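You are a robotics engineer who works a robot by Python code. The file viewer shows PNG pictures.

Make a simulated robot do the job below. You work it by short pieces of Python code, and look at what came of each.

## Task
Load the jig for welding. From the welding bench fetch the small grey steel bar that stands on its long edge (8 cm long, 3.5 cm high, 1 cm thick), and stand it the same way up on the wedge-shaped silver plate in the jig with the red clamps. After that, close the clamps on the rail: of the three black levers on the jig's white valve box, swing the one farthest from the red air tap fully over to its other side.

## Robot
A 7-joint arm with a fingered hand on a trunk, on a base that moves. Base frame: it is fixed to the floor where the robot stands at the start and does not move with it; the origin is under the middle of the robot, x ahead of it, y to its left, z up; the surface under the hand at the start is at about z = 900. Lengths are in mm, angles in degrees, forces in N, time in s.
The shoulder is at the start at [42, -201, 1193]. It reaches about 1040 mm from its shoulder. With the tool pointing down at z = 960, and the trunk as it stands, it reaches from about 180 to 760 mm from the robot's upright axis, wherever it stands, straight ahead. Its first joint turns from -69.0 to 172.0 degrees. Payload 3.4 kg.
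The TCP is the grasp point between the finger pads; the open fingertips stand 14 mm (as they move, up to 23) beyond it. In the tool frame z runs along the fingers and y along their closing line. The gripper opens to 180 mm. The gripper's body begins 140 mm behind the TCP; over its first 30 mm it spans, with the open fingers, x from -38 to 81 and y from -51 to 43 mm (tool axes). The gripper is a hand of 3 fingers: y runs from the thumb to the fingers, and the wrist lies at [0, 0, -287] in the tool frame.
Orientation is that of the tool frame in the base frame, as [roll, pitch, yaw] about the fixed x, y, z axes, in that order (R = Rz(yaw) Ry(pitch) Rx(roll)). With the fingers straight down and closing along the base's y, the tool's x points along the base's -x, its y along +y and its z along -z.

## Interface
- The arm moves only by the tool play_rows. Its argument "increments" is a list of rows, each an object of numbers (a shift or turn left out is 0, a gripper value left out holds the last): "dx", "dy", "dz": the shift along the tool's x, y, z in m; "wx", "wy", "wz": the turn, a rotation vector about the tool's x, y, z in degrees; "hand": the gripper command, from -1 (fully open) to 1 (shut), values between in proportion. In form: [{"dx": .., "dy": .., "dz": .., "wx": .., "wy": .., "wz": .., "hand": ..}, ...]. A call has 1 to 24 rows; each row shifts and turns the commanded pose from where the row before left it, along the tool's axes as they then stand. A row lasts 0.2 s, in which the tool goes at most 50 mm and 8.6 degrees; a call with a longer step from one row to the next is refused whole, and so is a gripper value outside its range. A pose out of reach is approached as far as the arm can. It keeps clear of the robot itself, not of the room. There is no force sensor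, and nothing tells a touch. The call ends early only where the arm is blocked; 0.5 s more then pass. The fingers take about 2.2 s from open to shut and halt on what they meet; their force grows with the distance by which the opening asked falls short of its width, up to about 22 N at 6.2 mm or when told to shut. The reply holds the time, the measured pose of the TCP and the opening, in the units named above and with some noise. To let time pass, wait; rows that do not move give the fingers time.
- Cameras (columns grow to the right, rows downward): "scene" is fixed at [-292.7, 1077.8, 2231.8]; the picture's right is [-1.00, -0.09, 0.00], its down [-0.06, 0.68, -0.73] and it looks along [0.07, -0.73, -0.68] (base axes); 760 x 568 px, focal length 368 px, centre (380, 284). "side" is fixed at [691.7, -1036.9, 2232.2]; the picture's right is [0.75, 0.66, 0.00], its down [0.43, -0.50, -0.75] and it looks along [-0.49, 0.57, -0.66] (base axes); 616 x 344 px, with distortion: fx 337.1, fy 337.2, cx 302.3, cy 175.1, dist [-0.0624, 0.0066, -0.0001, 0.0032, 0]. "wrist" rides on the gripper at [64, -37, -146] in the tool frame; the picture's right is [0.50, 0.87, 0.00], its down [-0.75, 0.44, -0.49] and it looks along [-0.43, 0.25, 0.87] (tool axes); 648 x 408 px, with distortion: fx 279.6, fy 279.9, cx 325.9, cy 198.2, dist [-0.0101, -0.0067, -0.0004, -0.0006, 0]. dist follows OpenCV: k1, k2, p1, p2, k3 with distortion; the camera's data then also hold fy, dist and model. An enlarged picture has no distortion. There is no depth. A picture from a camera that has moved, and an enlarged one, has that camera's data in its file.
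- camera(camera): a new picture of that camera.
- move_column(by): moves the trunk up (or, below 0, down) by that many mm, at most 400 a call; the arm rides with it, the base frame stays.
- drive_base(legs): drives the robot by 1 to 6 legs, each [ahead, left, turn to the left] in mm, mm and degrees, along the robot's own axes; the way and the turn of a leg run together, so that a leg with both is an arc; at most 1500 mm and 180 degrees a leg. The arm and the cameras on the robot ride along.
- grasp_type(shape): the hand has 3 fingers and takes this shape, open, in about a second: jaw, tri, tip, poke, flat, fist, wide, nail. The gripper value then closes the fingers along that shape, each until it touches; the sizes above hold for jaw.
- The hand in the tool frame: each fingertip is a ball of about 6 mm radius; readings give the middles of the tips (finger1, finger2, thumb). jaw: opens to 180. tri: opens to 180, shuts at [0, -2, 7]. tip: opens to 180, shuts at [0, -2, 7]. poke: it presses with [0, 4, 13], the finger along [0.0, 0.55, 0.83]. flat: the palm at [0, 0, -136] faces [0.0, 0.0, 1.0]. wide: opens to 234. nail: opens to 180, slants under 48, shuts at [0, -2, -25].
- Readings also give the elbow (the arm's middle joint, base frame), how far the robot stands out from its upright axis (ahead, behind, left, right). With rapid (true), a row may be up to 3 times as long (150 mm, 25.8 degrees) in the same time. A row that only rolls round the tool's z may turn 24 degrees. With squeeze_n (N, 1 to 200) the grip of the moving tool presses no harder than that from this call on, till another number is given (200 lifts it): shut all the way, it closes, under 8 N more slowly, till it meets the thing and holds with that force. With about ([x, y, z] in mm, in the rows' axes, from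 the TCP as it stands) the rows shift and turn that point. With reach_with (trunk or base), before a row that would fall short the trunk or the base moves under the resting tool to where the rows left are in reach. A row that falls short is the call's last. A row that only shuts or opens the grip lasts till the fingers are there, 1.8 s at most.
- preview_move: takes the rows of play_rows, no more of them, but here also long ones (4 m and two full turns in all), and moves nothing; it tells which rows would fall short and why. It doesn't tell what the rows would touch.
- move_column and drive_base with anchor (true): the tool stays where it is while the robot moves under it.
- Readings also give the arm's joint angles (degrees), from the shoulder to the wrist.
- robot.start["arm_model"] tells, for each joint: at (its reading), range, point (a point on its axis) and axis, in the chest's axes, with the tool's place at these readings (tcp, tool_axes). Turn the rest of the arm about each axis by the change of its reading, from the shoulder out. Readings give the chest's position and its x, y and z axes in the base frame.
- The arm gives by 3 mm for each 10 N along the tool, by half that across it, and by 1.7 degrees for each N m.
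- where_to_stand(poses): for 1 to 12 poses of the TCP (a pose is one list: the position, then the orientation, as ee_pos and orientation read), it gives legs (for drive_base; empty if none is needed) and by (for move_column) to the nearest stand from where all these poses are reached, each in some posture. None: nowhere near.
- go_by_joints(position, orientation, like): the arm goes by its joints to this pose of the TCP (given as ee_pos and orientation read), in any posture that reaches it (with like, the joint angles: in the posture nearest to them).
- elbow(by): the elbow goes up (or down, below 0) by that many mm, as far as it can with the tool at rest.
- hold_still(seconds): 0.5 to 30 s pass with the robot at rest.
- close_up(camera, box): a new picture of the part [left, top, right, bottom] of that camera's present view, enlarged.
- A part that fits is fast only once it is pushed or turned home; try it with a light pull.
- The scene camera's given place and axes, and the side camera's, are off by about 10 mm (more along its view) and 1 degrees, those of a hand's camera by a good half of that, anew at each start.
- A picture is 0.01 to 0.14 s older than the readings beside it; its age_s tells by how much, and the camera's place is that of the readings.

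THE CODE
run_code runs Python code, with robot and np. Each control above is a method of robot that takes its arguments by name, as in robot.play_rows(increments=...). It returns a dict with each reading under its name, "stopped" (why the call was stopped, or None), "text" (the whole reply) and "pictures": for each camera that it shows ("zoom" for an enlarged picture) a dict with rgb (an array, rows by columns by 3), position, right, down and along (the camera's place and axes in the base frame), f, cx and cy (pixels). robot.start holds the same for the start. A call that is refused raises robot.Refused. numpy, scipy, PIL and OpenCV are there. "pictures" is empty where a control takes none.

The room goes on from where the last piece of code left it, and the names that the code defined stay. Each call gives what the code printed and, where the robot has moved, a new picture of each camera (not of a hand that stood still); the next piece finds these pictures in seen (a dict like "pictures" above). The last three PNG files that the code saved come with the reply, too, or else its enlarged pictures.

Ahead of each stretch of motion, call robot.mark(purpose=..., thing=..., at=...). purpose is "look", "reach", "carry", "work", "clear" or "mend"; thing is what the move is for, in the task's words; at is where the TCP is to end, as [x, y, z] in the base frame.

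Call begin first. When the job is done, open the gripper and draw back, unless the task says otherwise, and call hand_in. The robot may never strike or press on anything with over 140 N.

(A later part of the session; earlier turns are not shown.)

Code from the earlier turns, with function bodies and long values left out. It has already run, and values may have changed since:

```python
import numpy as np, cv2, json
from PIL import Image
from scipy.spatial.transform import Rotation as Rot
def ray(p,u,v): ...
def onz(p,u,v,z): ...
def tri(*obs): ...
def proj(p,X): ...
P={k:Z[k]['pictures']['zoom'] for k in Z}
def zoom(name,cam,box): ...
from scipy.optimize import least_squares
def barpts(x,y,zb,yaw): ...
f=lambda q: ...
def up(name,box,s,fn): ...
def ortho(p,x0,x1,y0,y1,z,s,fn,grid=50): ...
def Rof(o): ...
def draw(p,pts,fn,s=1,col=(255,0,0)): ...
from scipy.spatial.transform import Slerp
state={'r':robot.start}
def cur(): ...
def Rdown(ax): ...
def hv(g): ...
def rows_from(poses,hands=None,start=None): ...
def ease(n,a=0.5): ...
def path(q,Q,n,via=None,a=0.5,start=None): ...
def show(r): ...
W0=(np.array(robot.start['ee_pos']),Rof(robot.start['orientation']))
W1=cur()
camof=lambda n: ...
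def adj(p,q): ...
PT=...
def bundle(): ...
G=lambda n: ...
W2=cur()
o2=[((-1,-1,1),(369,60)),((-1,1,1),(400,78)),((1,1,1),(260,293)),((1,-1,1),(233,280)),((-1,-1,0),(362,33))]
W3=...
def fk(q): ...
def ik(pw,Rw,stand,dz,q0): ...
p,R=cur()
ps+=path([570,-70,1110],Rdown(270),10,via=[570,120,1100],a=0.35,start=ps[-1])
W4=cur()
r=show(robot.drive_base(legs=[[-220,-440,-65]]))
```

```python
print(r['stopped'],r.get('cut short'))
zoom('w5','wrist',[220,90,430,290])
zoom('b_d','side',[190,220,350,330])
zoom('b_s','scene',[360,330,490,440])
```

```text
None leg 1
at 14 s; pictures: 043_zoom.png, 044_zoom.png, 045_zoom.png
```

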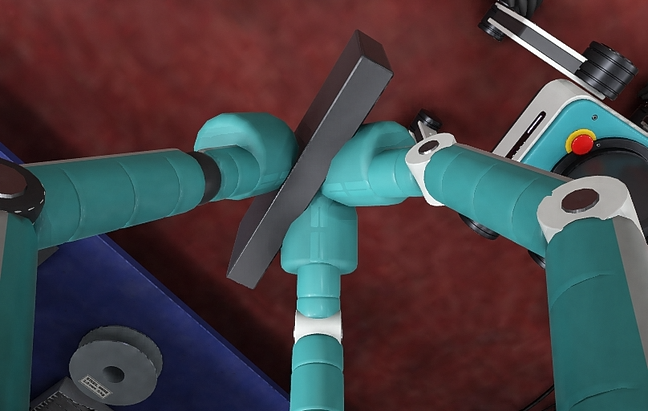

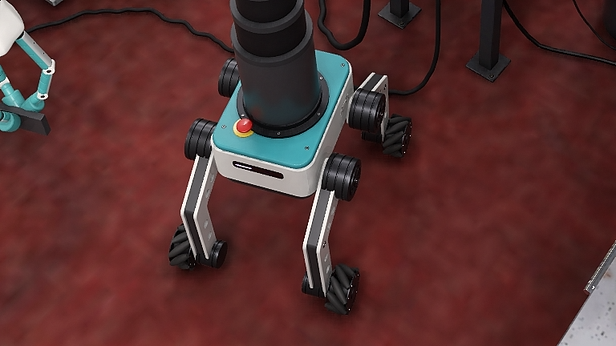

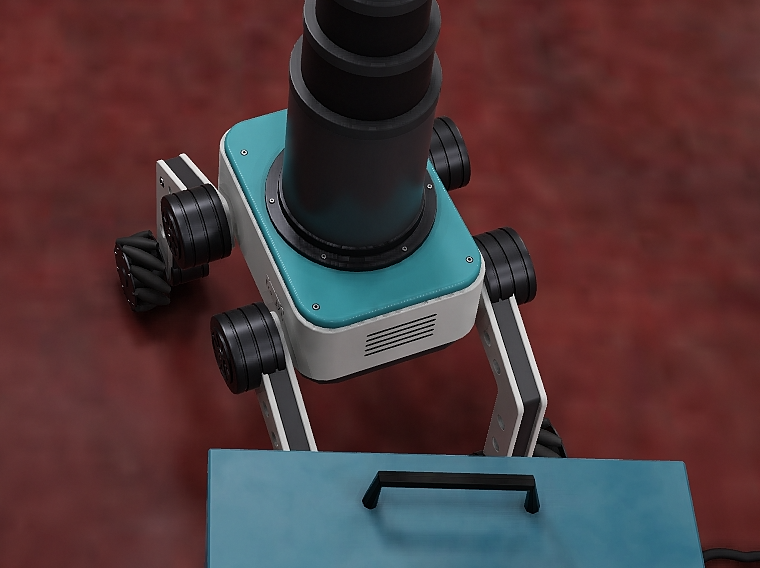

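```python
def leg_to(x,y,h):
    x0,y0,h0=state['r']['robot x, y, heading'];a=np.radians(h0);d=np.array([[np.cos(a),np.sin(a)],[-np.sin(a),np.cos(a)]])@[x-x0,y-y0]
    dh=h-h0;t=np.radians(dh);V=np.array([[np.sin(t),-(1-np.cos(t))],[1-np.cos(t),np.sin(t)]])/t
    return [*np.linalg.solve(V,d).round(1).tolist(),round(dh,1)]
lg=leg_to(-940,-610,-177);print(lg)
r=show(robot.drive_base(legs=[lg]))
W6=cur();P['w6']=seen['wrist'] if False else robot.camera(camera='wrist')['pictures']['wrist']
```

```text
[712.7, -318.7, -111.6]
clock: 19.4
ee_pos: [-1517.5, -575.5, 1111.7]
orientation: [-179.8, -0.2, 93.0]
finger_gap: 16.9
shape: jaw
fingertips: [[4.0, 1.8, 3.9], [-4.9, 2.1, 4.7], [-0.3, -14.0, 5.2]]
joint angles: [115.4, 27.8, -89.0, 77.1, -74.8, 104.3, 51.3]
elbow: [-1342.2, -282.3, 1308.9]
trunk travel left (down, up): [-288.0, 254.0]
robot x, y, heading: [-950.2, -621.6, -177.0]
stands out: [674.0, 283.0, 269.0, 430.0]
chest position: [-976.2, -612.0, 1182.1]
chest axes: [[-0.9949, -0.0502, -0.087], [0.0501, -0.9987, 0.0036], [-0.0871, -0.0007, 0.9962]]
cut short: leg 1
at 19 s; pictures: scene, wrist, side
```

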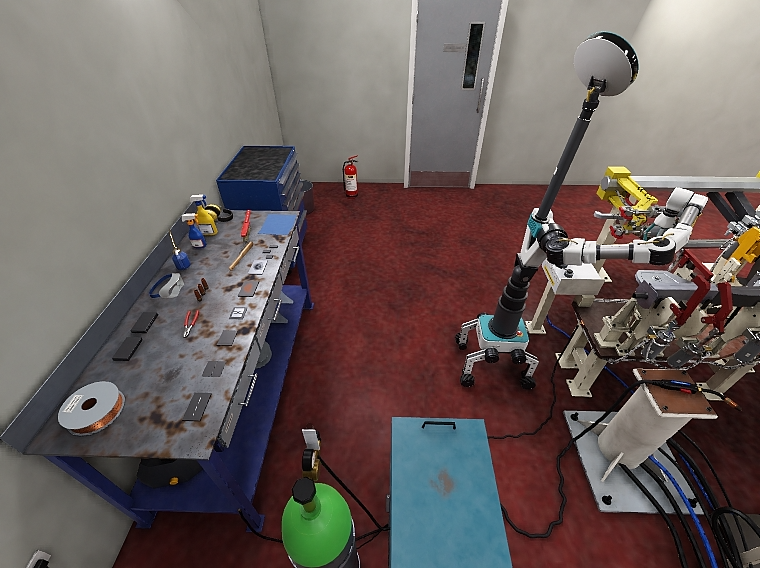

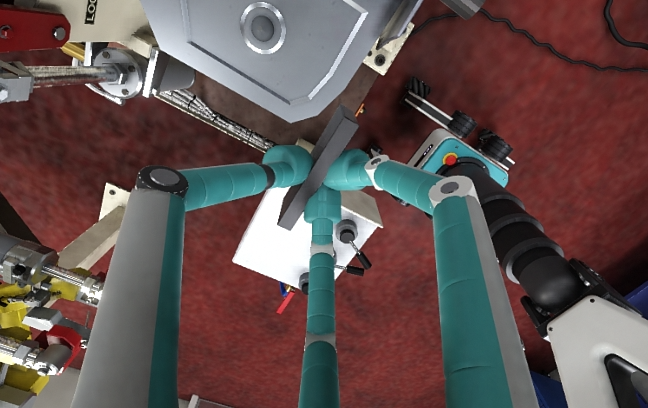

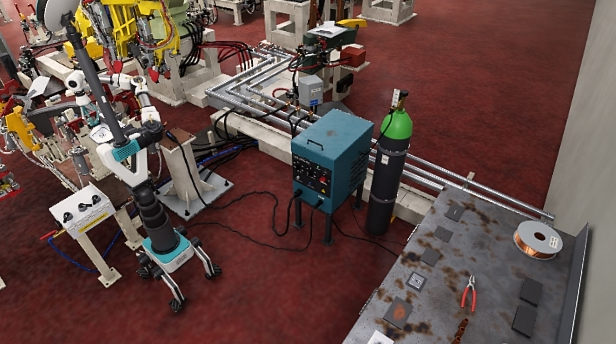

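```python
zoom('w6a','wrist',[170,0,400,140])
zoom('w6b','wrist',[220,90,430,290])
zoom('w6c','wrist',[290,190,420,300])
```

```text
at 19 s; pictures: 049_zoom.png, 050_zoom.png, 051_zoom.png
```

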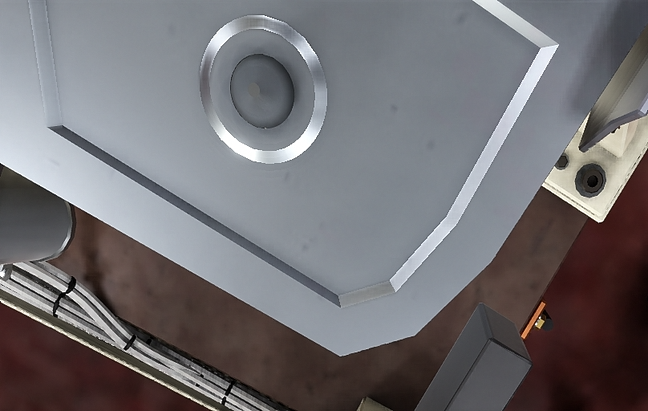

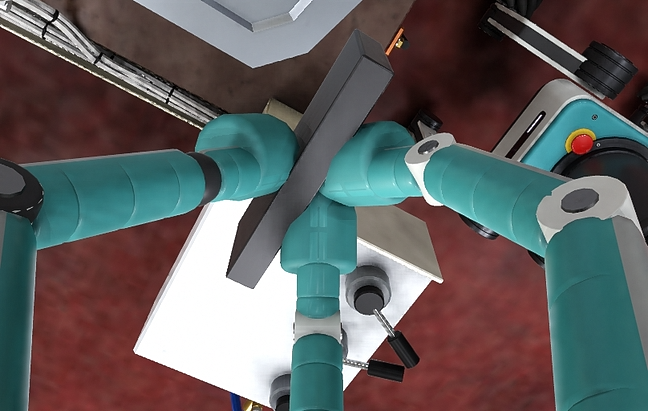

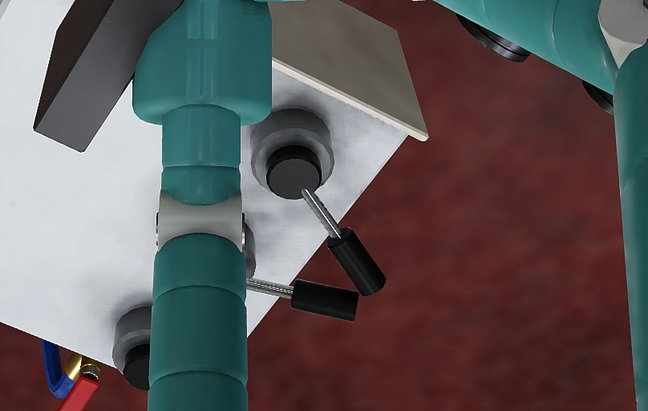

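```python
PT['pin'].append(('w6a',256,90));PT['pc1'].append(('w6a',341,356))
PT['pc3']=[('w6a',415,336),('pl_s',65,139),('pl_d',201,288)]
PT['pc4']=[('w6a',494,260),('pl_s',74,184),('pl_d',259,269)]
PT['ra']=[('w6a',340,308),('pl_s',113,133),('pl_d',175,277)]
PT['rb']=[('w6a',48,127),('pl_s',322,141),('pl_d',102,222)]
PT['rc']=[('w6a',559,45),('pl_d',334,220)]
PT['ra_in']=[('w6a',339,295),('pl_s',117,138)]
PT['rb_in']=[('w6a',62,125),('pl_s',318,148),('pl_d',109,225)]
PT['hubR'].append(('w6c',293,177));PT['tipR'].append(('w6c',374,286));PT['tipF'].append(('w6c',356,306))
PT['wall']=[('w6c',425,138),('lev_s',325,422),('lev_d',562,213)]
PT['boxRf'].append(('w6c',397,30));PT['boxLb'].append(('w6b',134,351))
s=bundle();CQ={'wrist':s.x[:6],'scene':s.x[6:12],'side':s.x[12:18]}
def barinhand(obsl,W,x0=(0,-5,31.5,0,0,0)):
    # bar frame in tool: foot centre t, small rotation w
    def pts(q,c):
        Rb=Rot.from_rotvec(q[3:],degrees=True).as_matrix()
        return W[0]+W[1]@(q[:3]+Rb@np.array([-40*c[0],5*c[1],-35*c[2]]))
    f=lambda q:np.concatenate([proj(G(n),pts(q,c))[0]-uv for n,c,uv in obsl])
    rr=least_squares(f,x0);print('bar in tool',rr.x,'res',rr.fun,'sd',np.sqrt(np.diag(np.linalg.inv(rr.jac.T@rr.jac))));return rr.x
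barinhand([('w2',c,uv) for c,uv in o2],W2)
bh=barinhand([('w6b',(-1,-1,1),(363,55)),('w6b',(-1,1,1),(394,73)),('w6b',(1,1,1),(253,289)),('w6b',(1,-1,1),(226,276)),('w6b',(-1,-1,0),(355,28)),('w6a',(-1,-1,1),(490,339)),('w6a',(-1,1,1),(532,363)),('w6a',(-1,-1,0),(479,303)),('w6a',(-1,1,0),(516,324))],W6)
ortho(G('w6a'),-1720,-1520,-620,-450,940,4,'a.png',20)
```

```text
rms 0.6402046702815422
cams [[-0.22, 0.74, -5.47, 0.01, 0.1, -0.54], [10.08, -5.18, -2.83, 0.97, -0.55, -0.26], [-3.79, 8.02, -1.58, -0.04, -0.5, 0.46]]
bar [573.3 127.7 900.3] 75.39837392548492 sd [0.3 0.4 1. ]
A1 [491.4  -8.7 904.7] [0.7 0.7 1.7]
A2 [484.9  80.9 904.5] [0.5 0.4 1.3]
A3 [554.4  85.7 905.5] [0.4 0.5 1.4]
A4 [560.1  -3.3 906.5] [0.7 0.7 1.7]
B1 [554.5 171.7 902. ] [0.4 0.6 1.4]
B2 [474.5 165.9 902.5] [0.6 0.7 1.3]
B3 [468.2 245.4 902. ] [0.6 0.8 1.3]
B4 [548.6 251.3 902.1] [0.7 0.9 1.4]
pin [-1615.8  -535.4   968.1] [0.7 0.6 2. ]
pc1 [-1549.3  -599.2   952.6] [0.6 0.7 1.8]
pc2 [-1694.5  -606.2   954.1] [1.3 1.1 2. ]
hubR [-1310.6  -807.2   758.2] [0.8 0.8 1.6]
hubF [-1302.9  -900.9   759. ] [0.9 0.9 1.7]
tipR [-1227.4  -839.2   772.3] [0.8 0.8 1.5]
tipF [-1225.7  -859.2   772.6] [0.8 0.8 1.6]
boxLb [-1491.1 -1058.4   715.4] [1.5 1.8 2.4]
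boxRf [-1250.   -747.5   605.5] [1.1 1.3 1.9]
pc3 [-1529.5  -576.2   953.1] [0.6 0.7 1.8]
pc4 [-1519.7  -536.7   952.5] [0.6 0.6 1.7]
ra [-1559.   -583.2   953.3] [0.6 0.7 1.8]
rb [-1673.8  -586.5   953.8] [0.9 0.8 2.1]
rc [-1540.5  -470.2   953.8] [0.6 0.6 2. ]
ra_in [-1561.4  -580.2   951.4] [0.6 0.8 2. ]
rb_in [-1671.2  -583.7   950.9] [0.9 0.8 2.1]
wall [-1249.8  -749.7   736.7] [0.8 0.8 1.5]
bar in tool [-0.  -3.1 31.5 -0.5 -0.3 -0.4] res [-0.6 -0.8  0.6  0.8  0.6 -0.  -0.5 -0.2 -0.2  0.1] sd [0.4 0.4 0.7 0.6 0.5 0.2]
bar in tool [ 0.4 -8.6 33.3  0.5 -0.7  0.5] res [-0.7 -0.6  0.4  1.2  0.9 -0.1 -0.3 -0.2 -0.2  0.5 -0.7 -1.6  1.   1.3
  0.1 -1.  -0.4  0.9] sd [0.2 0.2 0.5 0.3 0.3 0.2]
at 19 s; pictures: a.png
```

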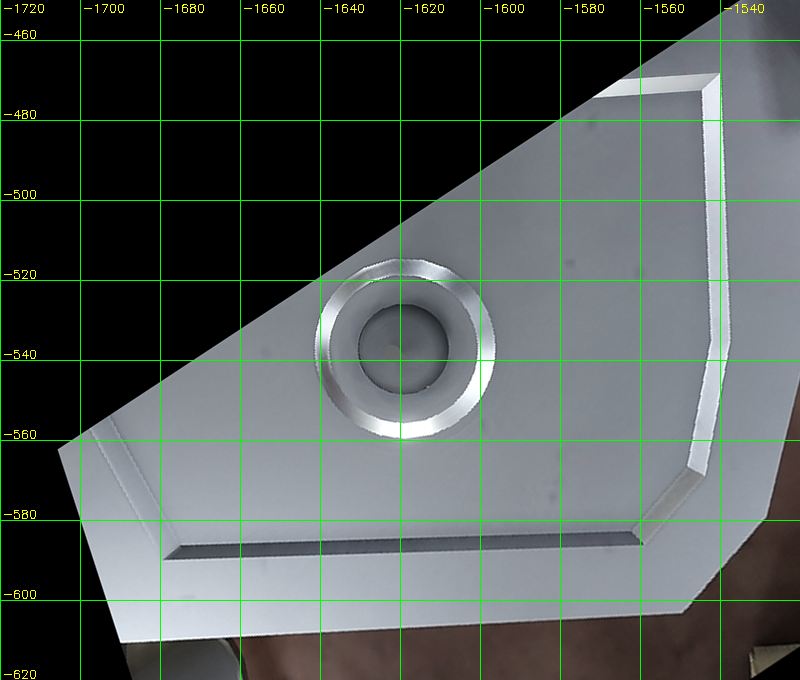

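```python
def camA(p): return np.array([p['right'],p['down'],p['along']]).T
Mr=W2[1].T@camA(P['w2']);Mt=W2[1].T@(P['w2']['position']-W2[0]);print(Mt)
def toolof(p):
    R=Rot.from_matrix(camA(p)@Mr.T).as_matrix();return p['position']-R@Mt,R
for n in ['w6','w6a','w6b','w6c']:
    t=toolof(P[n]);print(n,t[0],Rot.from_matrix(t[1]).as_euler('xyz',degrees=True))
t=toolof(seen['wrist']);print(t[0],W6[0])
c=robot.camera(camera='wrist');print(c.keys(),c['text'])
```

```text
[  63.7  -35.1 -147.4]
w6 [-1520.2  -575.2  1110.4] [-179.7   -0.    92.6]
w6a [-1520.2  -575.2  1110.4] [-179.7   -0.    92.6]
w6b [-1520.2  -575.2  1110.4] [-179.7   -0.    92.6]
w6c [-1520.2  -575.2  1110.4] [-179.7   -0.    92.6]
[-1520.2  -575.2  1110.4] [-1517.5  -575.5  1111.7]
dict_keys(['stopped', 'text', 'taken', 'pictures']) taken
at 19 s; pictures: none, as the robot has not moved
```

```python
for n,W in [('w0a',W0),('w1b',W1),('w2',W2),('w3',W3),('w4',W4),('w6a',W6)]:
    print(n,W[1].T@(P[n]['position']-W[0]),np.round(W[1].T@camA(P[n]),3).T.ravel().tolist())
Mr=W0[1].T@camA(P['w0a']);Mt=np.array([64.,-37,-146])
Mr=Rot.from_matrix(np.array([[0.5,0.866,0],[-0.7535,0.435,-0.4925],[-0.4265,0.2463,0.870]]).T).as_matrix()
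print(np.round(Mr.T,3).tolist())
for n in ['w0a','w1b','w2','w3','w4','w6a']:
    t=toolof(P[n]);print(n,t[0],Rot.from_matrix(t[1]).as_euler('xyz',degrees=True))
barinhand([('w2',c,uv) for c,uv in o2],toolof(P['w2']))
BH6=[('w6b',(-1,-1,1),(363,55)),('w6b',(-1,1,1),(394,73)),('w6b',(1,1,1),(253,289)),('w6b',(1,-1,1),(226,276)),('w6b',(-1,-1,0),(355,28)),('w6a',(-1,-1,1),(490,339)),('w6a',(-1,1,1),(532,363)),('w6a',(-1,-1,0),(479,303)),('w6a',(-1,1,0),(516,324))]
bh=barinhand(BH6,toolof(P['w6a']))
ortho(G('w6a'),-1700,-1500,-620,-450,950.5,4,'a.png',20)
```

```text
w0a [  64.6  -36.4 -146.8] [0.502, 0.865, 0.003, -0.753, 0.439, -0.49, -0.426, 0.244, 0.871]
w1b [  64.   -35.5 -145.8] [0.499, 0.867, -0.003, -0.755, 0.432, -0.493, -0.426, 0.248, 0.87]
w2 [  63.7  -35.1 -147.4] [0.504, 0.864, -0.002, -0.753, 0.439, -0.49, -0.423, 0.249, 0.872]
w3 [  63.6  -35.  -147.4] [0.504, 0.864, -0.001, -0.753, 0.439, -0.49, -0.423, 0.248, 0.871]
w4 [  62.6  -37.  -145.9] [0.501, 0.866, -0.001, -0.755, 0.436, -0.491, -0.424, 0.246, 0.871]
w6a [  64.8  -37.1 -146. ] [0.498, 0.867, 0.001, -0.755, 0.434, -0.492, -0.427, 0.244, 0.871]
[[0.5, 0.866, -0.0], [-0.754, 0.435, -0.493], [-0.427, 0.246, 0.87]]
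w0a [ 478.8  -26.7 1184.6] [-180.    -0.1  179.9]
w1b [ 569.7  127.7 1015.7] [ 179.9   -0.1 -105.2]
w2 [567.1 129.4 933.1] [ 179.8   -0.1 -104.4]
w3 [567.1 129.4 932.9] [ 179.8   -0.1 -104.4]
w4 [ 569.7  -68.4 1111.4] [-179.8   -0.   -90. ]
w6a [-1518.   -574.7  1111.7] [-179.7   -0.2   92.9]
bar in tool [-0.4 -5.3 32.8 -0.5 -0.5 -0.1] res [-0.6 -0.8  0.6  0.8  0.6 -0.  -0.5 -0.2 -0.2  0.1] sd [0.4 0.4 0.7 0.6 0.5 0.2]
bar in tool [-0.5 -8.1 33.2  0.5 -0.7  0.3] res [-0.7 -0.6  0.4  1.2  0.9 -0.1 -0.3 -0.2 -0.2  0.5 -0.7 -1.6  1.   1.3
  0.1 -1.  -0.4  0.9] sd [0.2 0.2 0.5 0.3 0.3 0.2]
at 19 s; pictures: a.png
```

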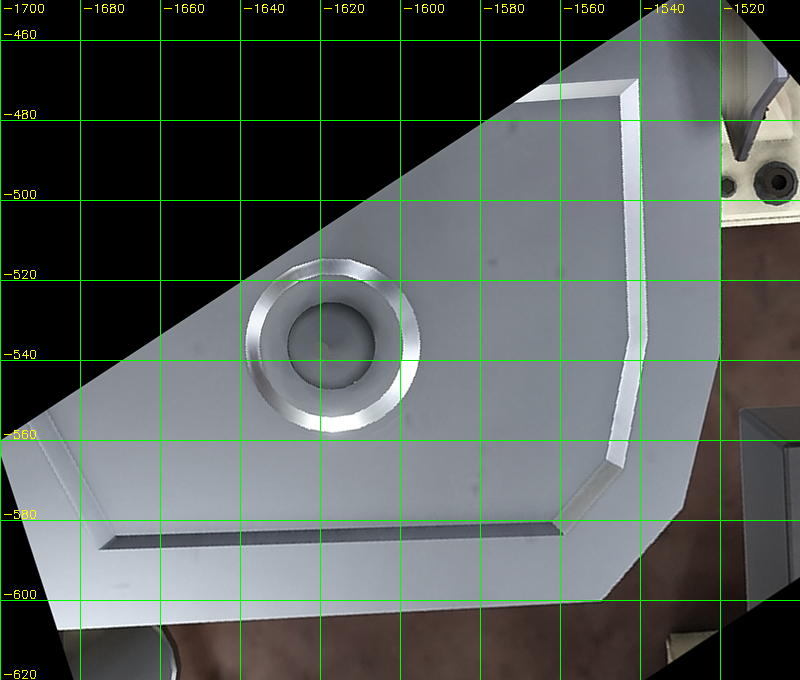

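```python
Q=Rdown(92.0);tg=np.array([-1570,-527,950.5])-Q@np.array([0,-7,33.0]);print(tg)
robot.mark(purpose='carry',thing='small grey steel bar',at=tg.round(1).tolist())
ps=path(tg+[0,0,25],Q,7,via=[tg[0],tg[1],1085],a=0.7)
r=show(robot.play_rows(increments=rows_from(ps)))
W7=cur();P['w7']=robot.camera(camera='wrist')['pictures'].get('wrist',r['pictures']['wrist'])
zoom('w7a','wrist',[190,40,460,260])
zoom('p7_s','scene',[625,255,700,311])
zoom('p7_d','side',[78,105,146,150])
```

```text
[-1563.   -526.8   983.5]
clock: 21.2
ee_pos: [-1563.6, -525.8, 1008.2]
orientation: [-179.8, -0.1, 91.9]
finger_gap: 17.0
shape: jaw
fingertips: [[4.0, 1.8, 3.9], [-5.1, 2.0, 5.2], [-0.3, -14.0, 5.2]]
joint angles: [106.5, 33.1, -92.6, 76.6, -81.5, 96.0, 44.7]
elbow: [-1339.5, -250.7, 1257.0]
joints allow a turn about the tool's z of: [130.0, -210.0]
trunk travel left (down, up): [-296.0, 246.0]
robot x, y, heading: [-950.2, -621.5, -177.0]
stands out: [708.0, 283.0, 269.0, 463.0]
chest position: [-975.8, -612.1, 1186.8]
chest axes: [[-0.9954, -0.0504, -0.082], [0.0503, -0.9987, 0.0038], [-0.082, -0.0003, 0.9966]]
Traceback (most recent call last):
  File "code27", line 6, in <module>
    W7=cur();P['w7']=robot.camera(camera='wrist')['pictures'].get('wrist',r['pictures']['wrist'])
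                                                                          ~~~~~~~~~~~~~^^^^^^^^^
KeyError: 'wrist'
at 21 s; pictures: scene, wrist, side
```

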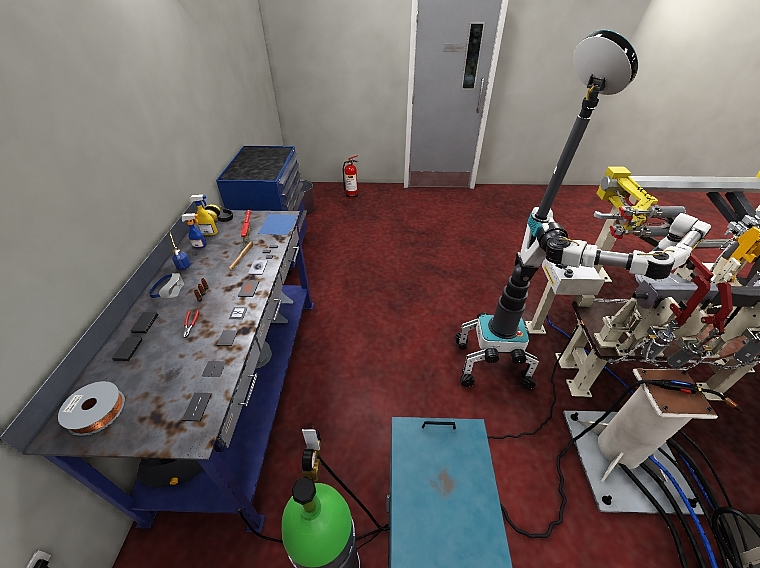

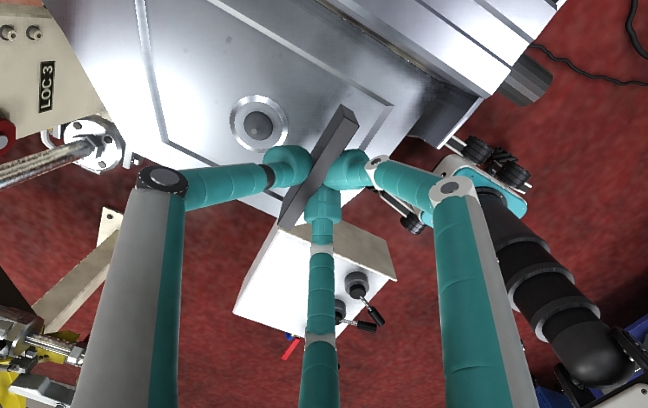

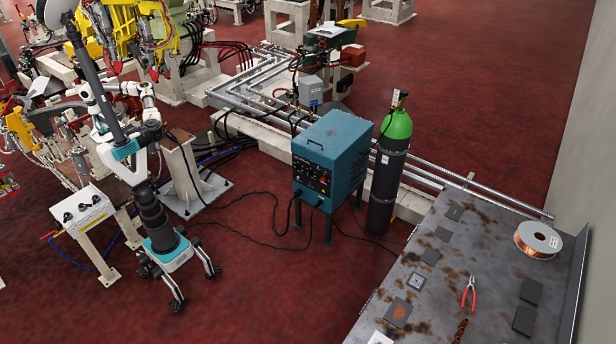

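```python
P['w7']=seen['wrist']
zoom('w7a','wrist',[140,40,440,240])
zoom('p7_s','scene',[625,255,700,311])
zoom('p7_d','side',[78,105,146,150])
```

```text
at 21 s; pictures: 056_zoom.png, 057_zoom.png, 058_zoom.png
```

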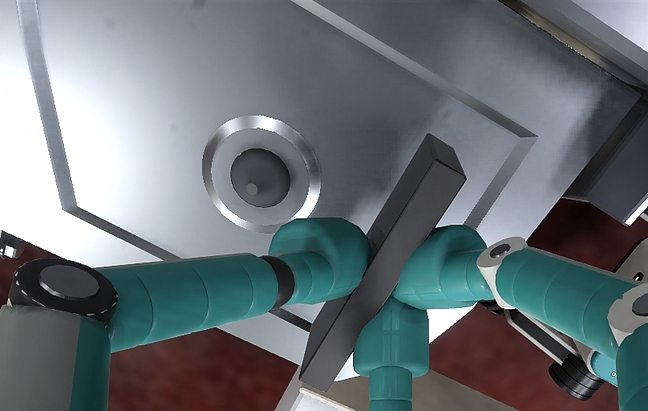

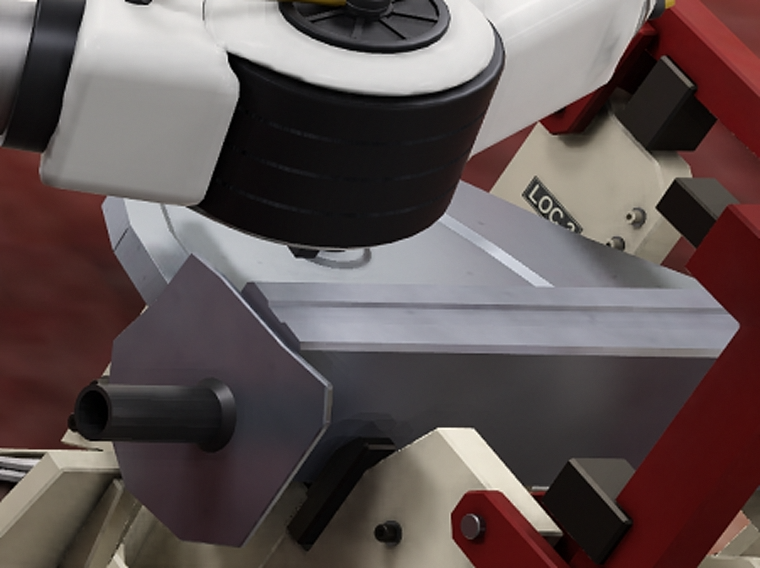

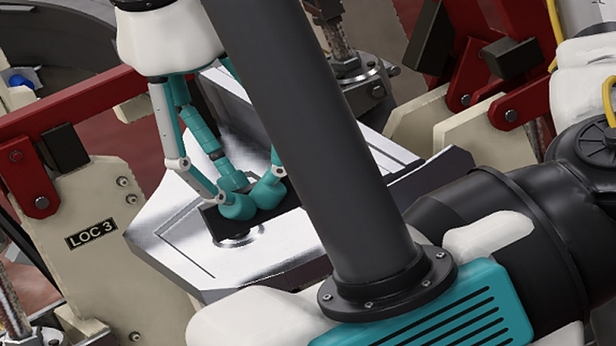

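```python
PT['rb'].append(('w7a',62,210));PT['rb_in'].append(('w7a',77,207));PT['rc'].append(('w7a',538,137));PT['pin'].append(('w7a',252,189))
PT['rc_in']=[('w7a',521,138),('w6a',540,48)]
s=bundle();CQ={'wrist':s.x[:6],'scene':s.x[6:12],'side':s.x[12:18]}
T7=toolof(P['w7a']);print(T7[0],W7[0])
bh=barinhand([('w7a',(-1,-1,1),(436,161)),('w7a',(-1,1,1),(467,178)),('w7a',(1,1,1),(326,392)),('w7a',(1,-1,1),(299,379)),('w7a',(-1,-1,0),(428,133))],T7)
foot=T7[0]+T7[1]@bh[:3];print('foot',foot)
im=ortho(G('w7a'),-1700,-1500,-620,-450,950.5,4,None,20)
Rb=T7[1]@Rot.from_rotvec(bh[3:],degrees=True).as_matrix();print(np.round(Rb,3).tolist())
cs=np.array([foot+Rb@[a*40,b*5,0] for a,b in[(-1,-1),(-1,1),(1,1),(1,-1)]]);print(cs)
cv2.polylines(im,[np.int32(np.c_[(cs[:,0]+1700)*4,(-450-cs[:,1])*4])],True,(255,0,0),1);Image.fromarray(im).save('a.png')
```

```text
rms 0.659852497663452
cams [[0.27, 1.08, -5.62, 0.1, 0.03, -0.6], [9.36, -4.63, -2.07, 0.97, -0.53, -0.25], [-2.89, 7.9, -0.47, -0.06, -0.53, 0.46]]
bar [573.2 127.6 899.9] 75.42989854406147 sd [0.3 0.3 1. ]
A1 [491.3  -8.8 904.3] [0.7 0.7 1.6]
A2 [484.7  80.7 904.1] [0.5 0.4 1.2]
A3 [554.2  85.6 905. ] [0.4 0.5 1.4]
A4 [559.9  -3.5 906.1] [0.7 0.7 1.6]
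B1 [554.3 171.7 901.5] [0.4 0.6 1.3]
B2 [474.3 165.8 902.1] [0.6 0.7 1.3]
B3 [468.  245.2 901.5] [0.6 0.8 1.3]
B4 [548.4 251.1 901.6] [0.7 0.9 1.4]
pin [-1616.8  -535.5   966.5] [0.5 0.6 1.5]
pc1 [-1549.4  -599.2   951.8] [0.6 0.7 1.5]
pc2 [-1695.   -606.2   953.1] [1.3 1.1 1.7]
hubR [-1310.8  -807.2   757.3] [0.8 0.8 1.3]
hubF [-1303.2  -900.9   758. ] [0.9 0.9 1.5]
tipR [-1227.6  -839.1   771.4] [0.8 0.8 1.4]
tipF [-1225.9  -859.2   771.7] [0.8 0.8 1.4]
boxLb [-1491.5 -1058.5   714.5] [1.5 1.8 2.2]
boxRf [-1250.4  -747.4   604.4] [1.1 1.3 1.8]
pc3 [-1529.6  -576.2   952.3] [0.6 0.6 1.4]
pc4 [-1519.7  -536.6   951.7] [0.6 0.6 1.4]
ra [-1559.1  -583.2   952.4] [0.6 0.7 1.5]
rb [-1675.1  -586.8   952.4] [0.7 0.8 1.5]
rc [-1540.8  -469.6   952.3] [0.5 0.5 1.5]
ra_in [-1561.6  -580.1   950.6] [0.6 0.8 1.7]
rb_in [-1671.9  -584.    949.8] [0.7 0.7 1.5]
wall [-1250.   -749.7   735.8] [0.8 0.8 1.3]
rc_in [-1545.   -473.2   948.5] [0.6 0.5 2.6]
[-1563.9  -525.3  1009. ] [-1563.6  -525.8  1008.2]
bar in tool [-0.3 -7.9 32.9  0.8 -0.5  0.5] res [-0.4 -1.3  0.4  1.4  0.6 -0.1 -0.4 -0.1 -0.2  0.1] sd [0.4 0.4 0.7 0.6 0.5 0.2]
foot [-1571.9  -525.9   976.2]
[[-0.023, 1.0, -0.018], [1.0, 0.023, -0.011], [-0.01, -0.019, -1.0]]
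[[-1576.   -566.    976.7]
 [-1566.   -565.7   976.5]
 [-1567.9  -485.8   975.6]
 [-1577.9  -486.    975.8]]
at 21 s; pictures: a.png
```

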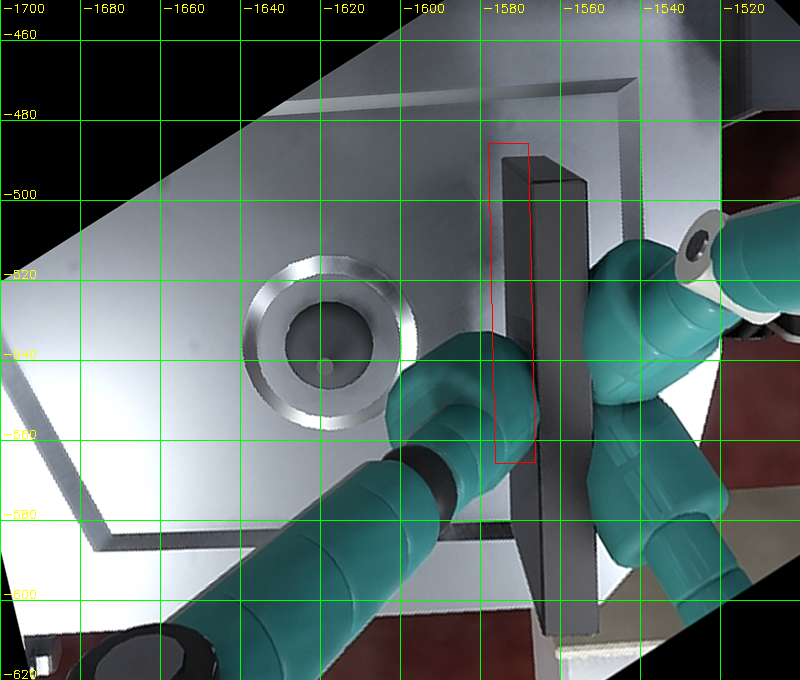

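```python
p,R=cur()
Rc=Rot.from_rotvec([0.4,-0.7,0],degrees=True).as_matrix()
print(np.round(Rc@Rb,3).tolist())
Q=Rc@R;tg=p+[1.5,-1,-27.8]
robot.mark(purpose='carry',thing='small grey steel bar',at=tg.round(1).tolist())
sl=Slerp([0,1],Rot.from_matrix([R,Q]))
ps=[(p+(tg-p)*s_,sl(min(1,s_*1.5)).as_matrix()) for s_ in (0.28,0.58,0.8,0.93,1.0)]
r=show(robot.play_rows(increments=rows_from(ps)))
W8=cur()
zoom('w8a','wrist',[140,40,440,240])
zoom('p8_d','side',[88,115,126,145])
```

```text
[[-0.023, 1.0, -0.006], [1.0, 0.023, -0.004], [-0.004, -0.006, -1.0]]
clock: 22.4
ee_pos: [-1561.3, -526.8, 982.8]
orientation: [179.4, -0.5, 92.0]
finger_gap: 17.0
shape: jaw
fingertips: [[4.0, 1.8, 3.9], [-5.5, 1.3, 4.5], [-0.3, -14.0, 5.2]]
joint angles: [102.8, 32.8, -92.8, 76.7, -83.5, 94.3, 44.8]
elbow: [-1340.6, -252.9, 1246.7]
joints allow a turn about the tool's z of: [130.0, -210.0]
trunk travel left (down, up): [-300.0, 242.0]
robot x, y, heading: [-950.2, -621.5, -177.0]
stands out: [709.0, 283.0, 269.0, 462.0]
chest position: [-972.9, -612.0, 1197.9]
chest axes: [[-0.9961, -0.0505, -0.0728], [0.0503, -0.9987, 0.0037], [-0.0729, 0.0, 0.9973]]
at 22 s; pictures: scene, wrist, side, 060_zoom.png, 061_zoom.png
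```

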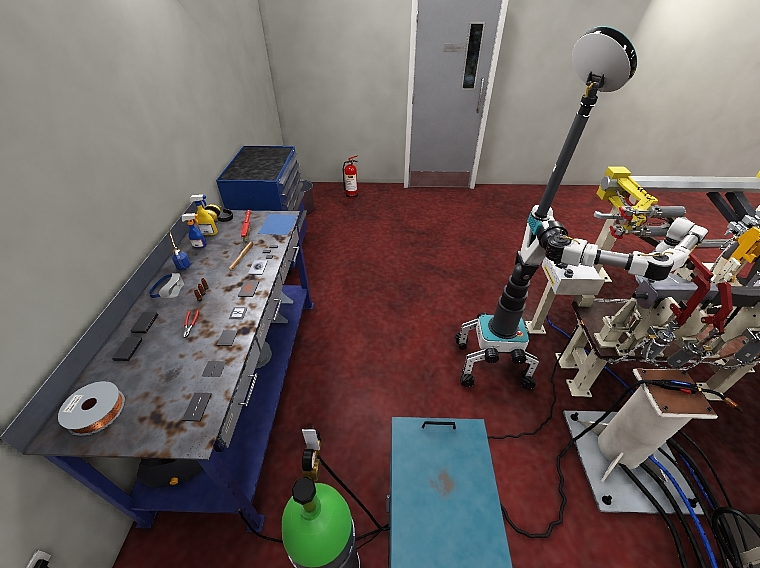

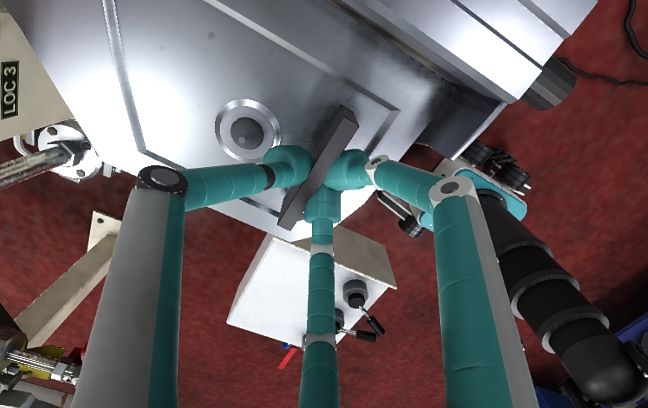

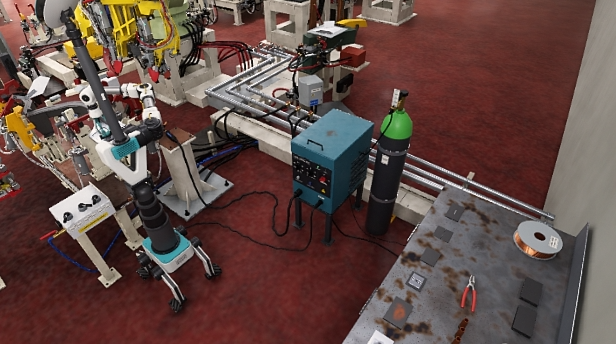

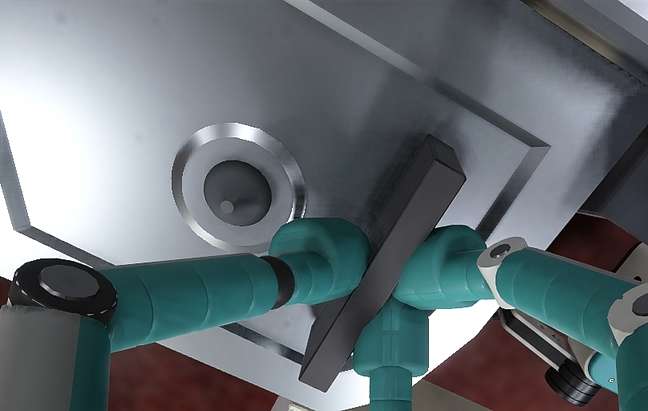

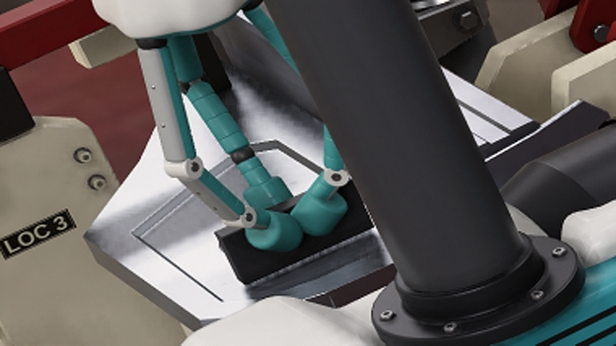

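```python
p,R=cur()
robot.mark(purpose='clear',thing='small grey steel bar',at=[-1561,-527,1045])
up_=lambda d:dict(zip(('dx','dy','dz'),(R.T@np.array([0,0,d/1000])).tolist()))
rows=[dict(up_(1.5),hand=hv(20)),dict(hand=hv(36))]+[up_(d) for d in (6,14,22,20)]
r=show(robot.play_rows(increments=rows))
W9=cur()
zoom('w9a','wrist',[170,20,440,220])
zoom('p9_d','side',[88,115,126,145])
```

```text
clock: 24.8
ee_pos: [-1561.5, -526.7, 1043.6]
orientation: [179.4, -0.5, 92.0]
finger_gap: 35.7
shape: jaw
fingertips: [[20.7, 11.9, 7.6], [-20.7, 12.2, 7.4], [0.1, -24.2, 6.6]]
joint angles: [107.1, 31.7, -90.8, 74.0, -81.1, 99.6, 43.9]
elbow: [-1340.3, -256.9, 1274.1]
joints allow a turn about the tool's z of: [130.0, -210.0]
trunk travel left (down, up): [-300.0, 242.0]
robot x, y, heading: [-950.2, -621.5, -177.0]
stands out: [710.0, 283.0, 269.0, 453.0]
chest position: [-973.0, -611.9, 1197.8]
chest axes: [[-0.9961, -0.0504, -0.0729], [0.0503, -0.9987, 0.0037], [-0.073, 0.0, 0.9973]]
at 25 s; pictures: scene, wrist, side, 064_zoom.png, 065_zoom.png
```

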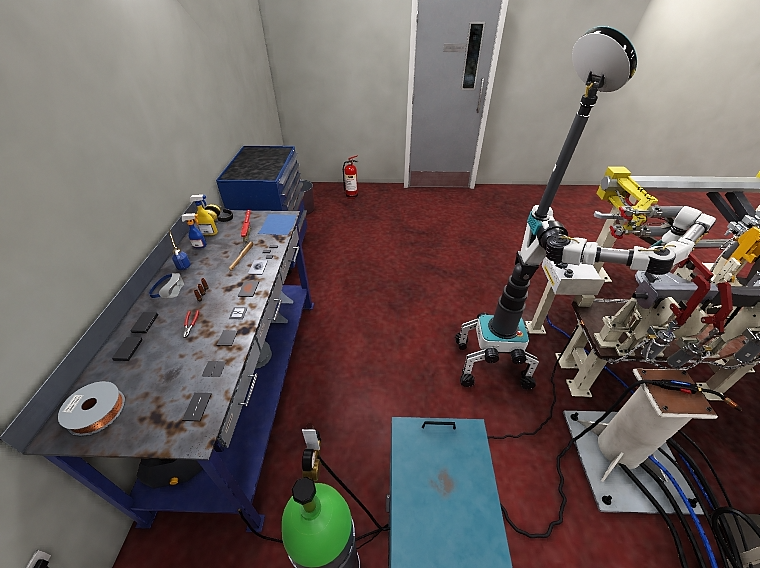

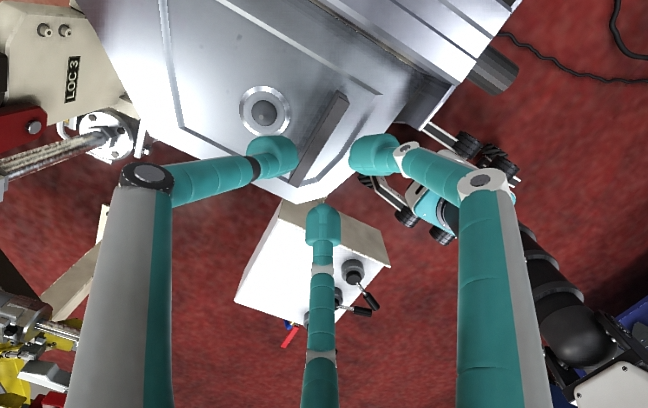

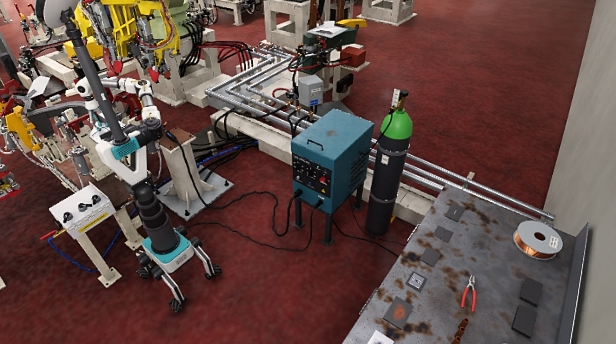

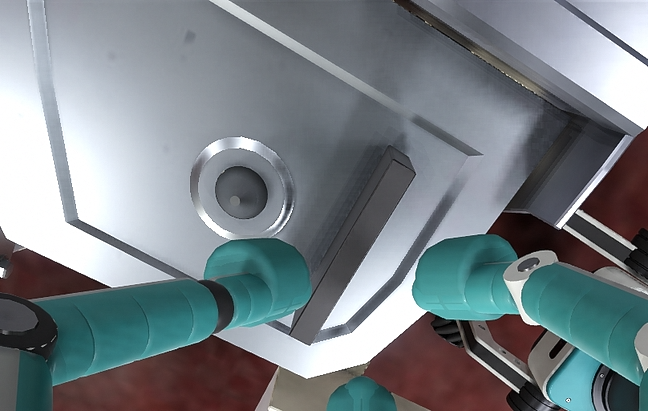

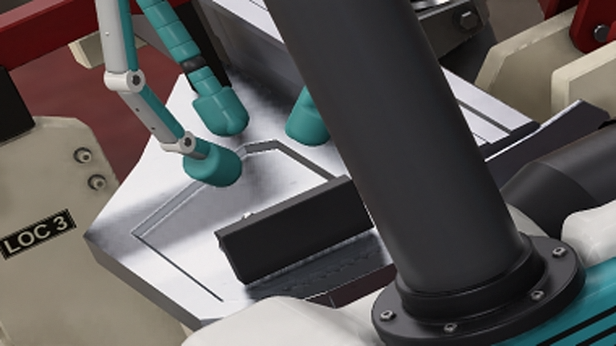

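```python
tg=np.array([-1285,-836,845.]);Q=Rdown(159)
ps=path(tg,Q,14,via=[-1310,-790,1075],a=0.45)
rows=rows_from(ps)
print(max(np.linalg.norm([w['dx'],w['dy'],w['dz']]) for w in rows))
pv=robot.preview_move(increments=rows+[dict(dz=0.045),dict(dz=0.04),dict(dy=0.04,wz=-50)]);print(pv['text'])
if 'every row' in pv['text']:
    robot.mark(purpose='reach',thing='black lever farthest from the red air tap',at=tg.tolist())
    r=show(robot.play_rows(increments=rows))
    r=show(robot.grasp_type(shape='poke'))
    WA=cur()
    zoom('wAa','wrist',[200,60,470,260])
    zoom('lA_s','scene',[535,215,615,290])
    zoom('lA_d','side',[40,160,125,220])
```

```text
0.04567973253287834
every row is in reach
fingertips at the last pose, as now bent (base frame): [[-1296.0, -801.0, 753.0], [-1259.0, -780.0, 754.0], [-1260.0, -822.0, 755.0]]
clock: 28.1
ee_pos: [-1283.7, -837.0, 846.9]
orientation: [-179.9, 0.4, 158.9]
finger_gap: 35.7
shape: jaw
fingertips: [[20.7, 11.9, 7.6], [-20.7, 12.2, 7.4], [0.1, -24.2, 6.6]]
joint angles: [93.2, -4.4, -98.3, 92.1, -91.0, 81.6, 30.5]
elbow: [-1373.2, -497.4, 1186.9]
joints allow a turn about the tool's z of: [140.0, -200.0]
trunk travel left (down, up): [-300.0, 242.0]
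robot x, y, heading: [-950.2, -621.5, -177.0]
stands out: [494.0, 285.0, 277.0, 270.0]
chest position: [-970.1, -615.6, 1198.1]
chest axes: [[-0.9961, -0.0502, -0.0719], [0.0503, -0.9987, 0.001], [-0.0718, -0.0026, 0.9974]]
clock: 29.7
ee_pos: [-1284.0, -837.1, 847.1]
orientation: [-179.8, 0.3, 159.0]
finger_gap: 0.1
shape: poke
fingertips: [[12.5, 7.9, -39.7], [-13.0, 7.0, -42.8], [0.6, 2.9, 8.1]]
joint angles: [93.2, -4.3, -98.3, 92.1, -91.1, 81.5, 30.5]
elbow: [-1375.6, -492.1, 1189.3]
trunk travel left (down, up): [-300.0, 242.0]
robot x, y, heading: [-950.2, -621.5, -177.0]
stands out: [494.0, 285.0, 269.0, 270.0]
chest position: [-970.1, -615.6, 1198.1]
chest axes: [[-0.9961, -0.0502, -0.0719], [0.0503, -0.9987, 0.0009], [-0.0719, -0.0027, 0.9974]]
at 30 s; pictures: scene, wrist, side, 070_zoom.png, 071_zoom.png, 072_zoom.png
```

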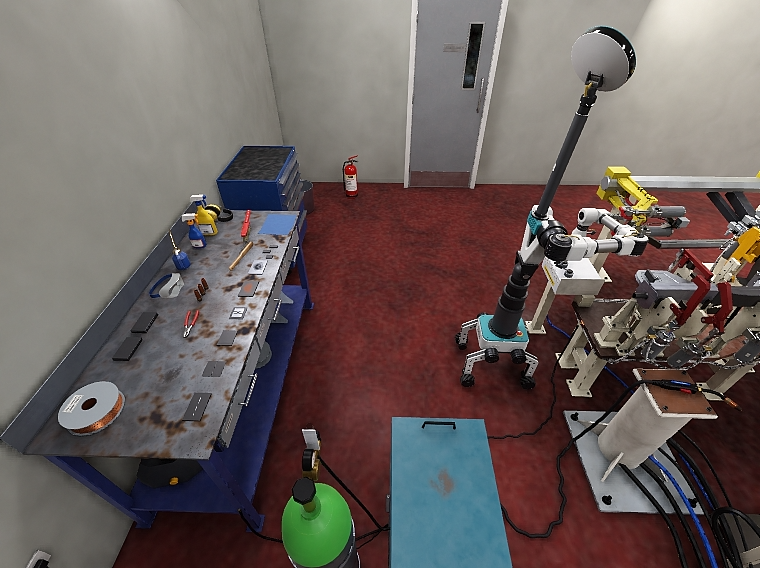

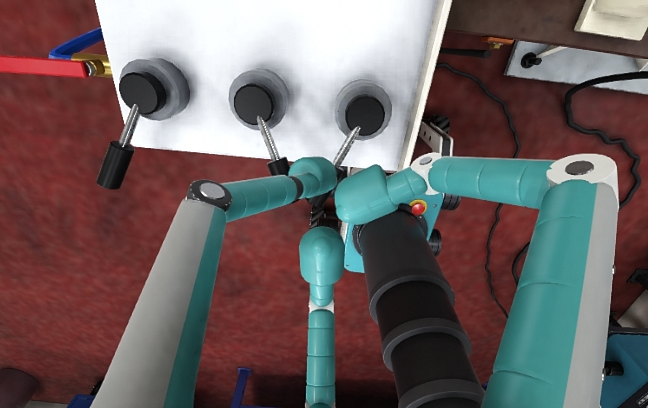

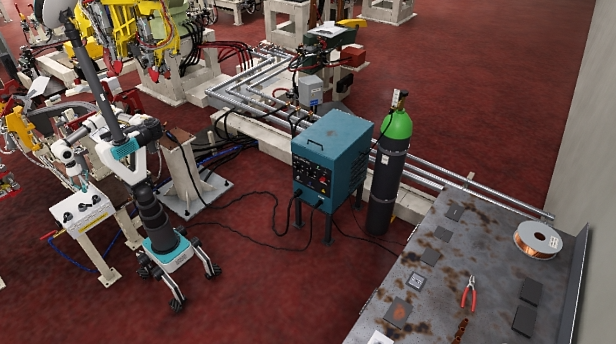

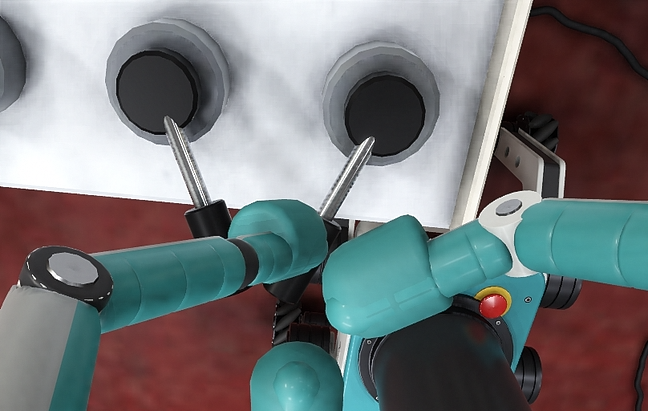

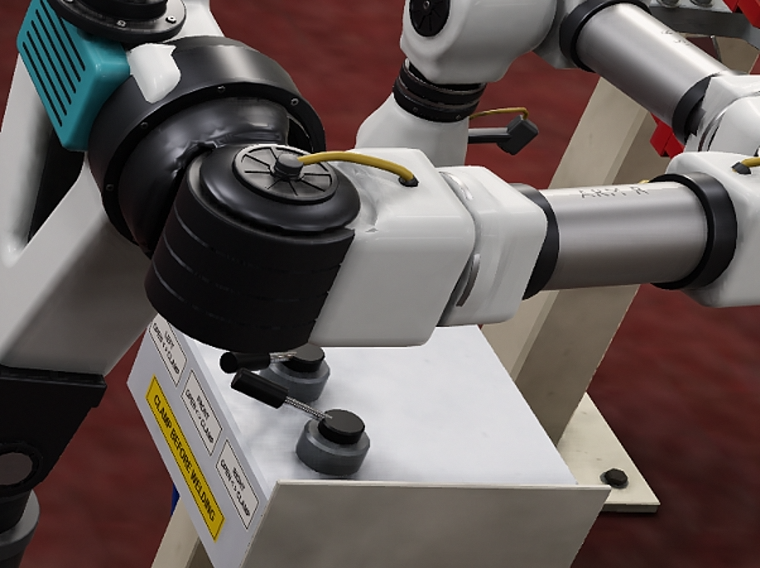

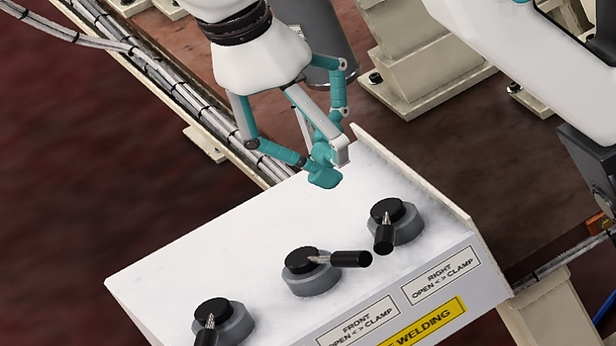

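```python
PT['hubR'].append(('wAa',385,114));PT['hubF'].append(('wAa',157,91))
PT['rootR']=[('wAa',371,140),('w6c',306,192),('lev_s',432,288),('lev_d',364,203)]
PT['neckF']=[('wAa',206,210),('w6c',293,293),('lev_s',306,162),('lev_d',232,313)]
PT['neckR']=[('w6c',338,238),('lev_s',337,251),('lev_d',362,240)]
s=bundle();CQ={'wrist':s.x[:6],'scene':s.x[6:12],'side':s.x[12:18]}
X={k:s.x[22+3*i:25+3*i] for i,k in enumerate(PT)}
for a,b in [('hubR','tipR'),('hubR','neckR'),('hubF','tipF'),('hubF','neckF')]:
    d=X[b]-X[a];print(a,b,np.hypot(*d[:2]).round(1),np.degrees(np.arctan2(d[1],d[0])).round(1),d[2].round(1))
ortho(G('wAa'),-1360,-1200,-940,-730,760,4,'a.png',20)
```

```text
rms 0.936363658442981
cams [[0.36, 0.53, -5.83, -0.04, 0.03, -0.58], [12.64, 2.65, -3.32, 1.23, -0.63, -0.19], [0.29, 2.92, 0.72, -0.21, -0.6, 0.5]]
bar [573.2 127.5 901.1] 75.4154810970722 sd [0.3 0.3 0.9]
A1 [491.4  -8.8 905.9] [0.6 0.7 1.6]
A2 [485.   80.7 905.2] [0.5 0.4 1.2]
A3 [554.3  85.5 906.4] [0.4 0.4 1.3]
A4 [559.9  -3.5 907.8] [0.7 0.7 1.5]
B1 [554.4 171.5 902.6] [0.4 0.6 1.3]
B2 [474.5 165.7 903. ] [0.5 0.7 1.3]
B3 [468.1 245.2 902.2] [0.6 0.8 1.3]
B4 [548.6 251.1 902.4] [0.7 0.8 1.4]
pin [-1616.7  -535.6   966.1] [0.5 0.5 1.4]
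pc1 [-1549.2  -599.3   951.8] [0.6 0.6 1.4]
pc2 [-1694.3  -606.2   953.2] [1.2 1.  1.6]
hubR [-1310.1  -808.3   758.3] [0.6 0.5 1.2]
hubF [-1303.2  -902.1   759.1] [0.6 0.5 1.4]
tipR [-1226.8  -839.6   773. ] [0.7 0.6 1.3]
tipF [-1225.1  -859.6   773.4] [0.7 0.6 1.3]
boxLb [-1490.6 -1059.3   716.3] [1.5 1.7 2.2]
boxRf [-1249.5  -748.6   605.5] [1.  1.2 1.7]
pc3 [-1529.3  -576.3   952.3] [0.6 0.6 1.4]
pc4 [-1519.4  -536.7   951.5] [0.6 0.5 1.3]
ra [-1558.8  -583.3   952.4] [0.6 0.6 1.4]
rb [-1675.   -587.    952.1] [0.7 0.7 1.4]
rc [-1540.6  -469.6   951.9] [0.5 0.4 1.5]
ra_in [-1561.4  -580.4   950.4] [0.6 0.7 1.6]
rb_in [-1671.9  -584.1   949.5] [0.7 0.7 1.4]
wall [-1249.1  -750.3   737.1] [0.7 0.6 1.2]
rc_in [-1544.8  -473.2   947.6] [0.6 0.5 2.5]
rootR [-1298.6  -811.7   758.6] [0.6 0.5 1.2]
neckF [-1262.6  -878.8   767.6] [0.6 0.5 1.3]
neckR [-1264.2  -823.9   765.5] [0.7 0.6 1.3]
hubR tipR 89.0 -20.6 14.7
hubR neckR 48.6 -18.8 7.3
hubF tipF 88.8 28.5 14.3
hubF neckF 46.7 29.8 8.5
at 30 s; pictures: a.png
```

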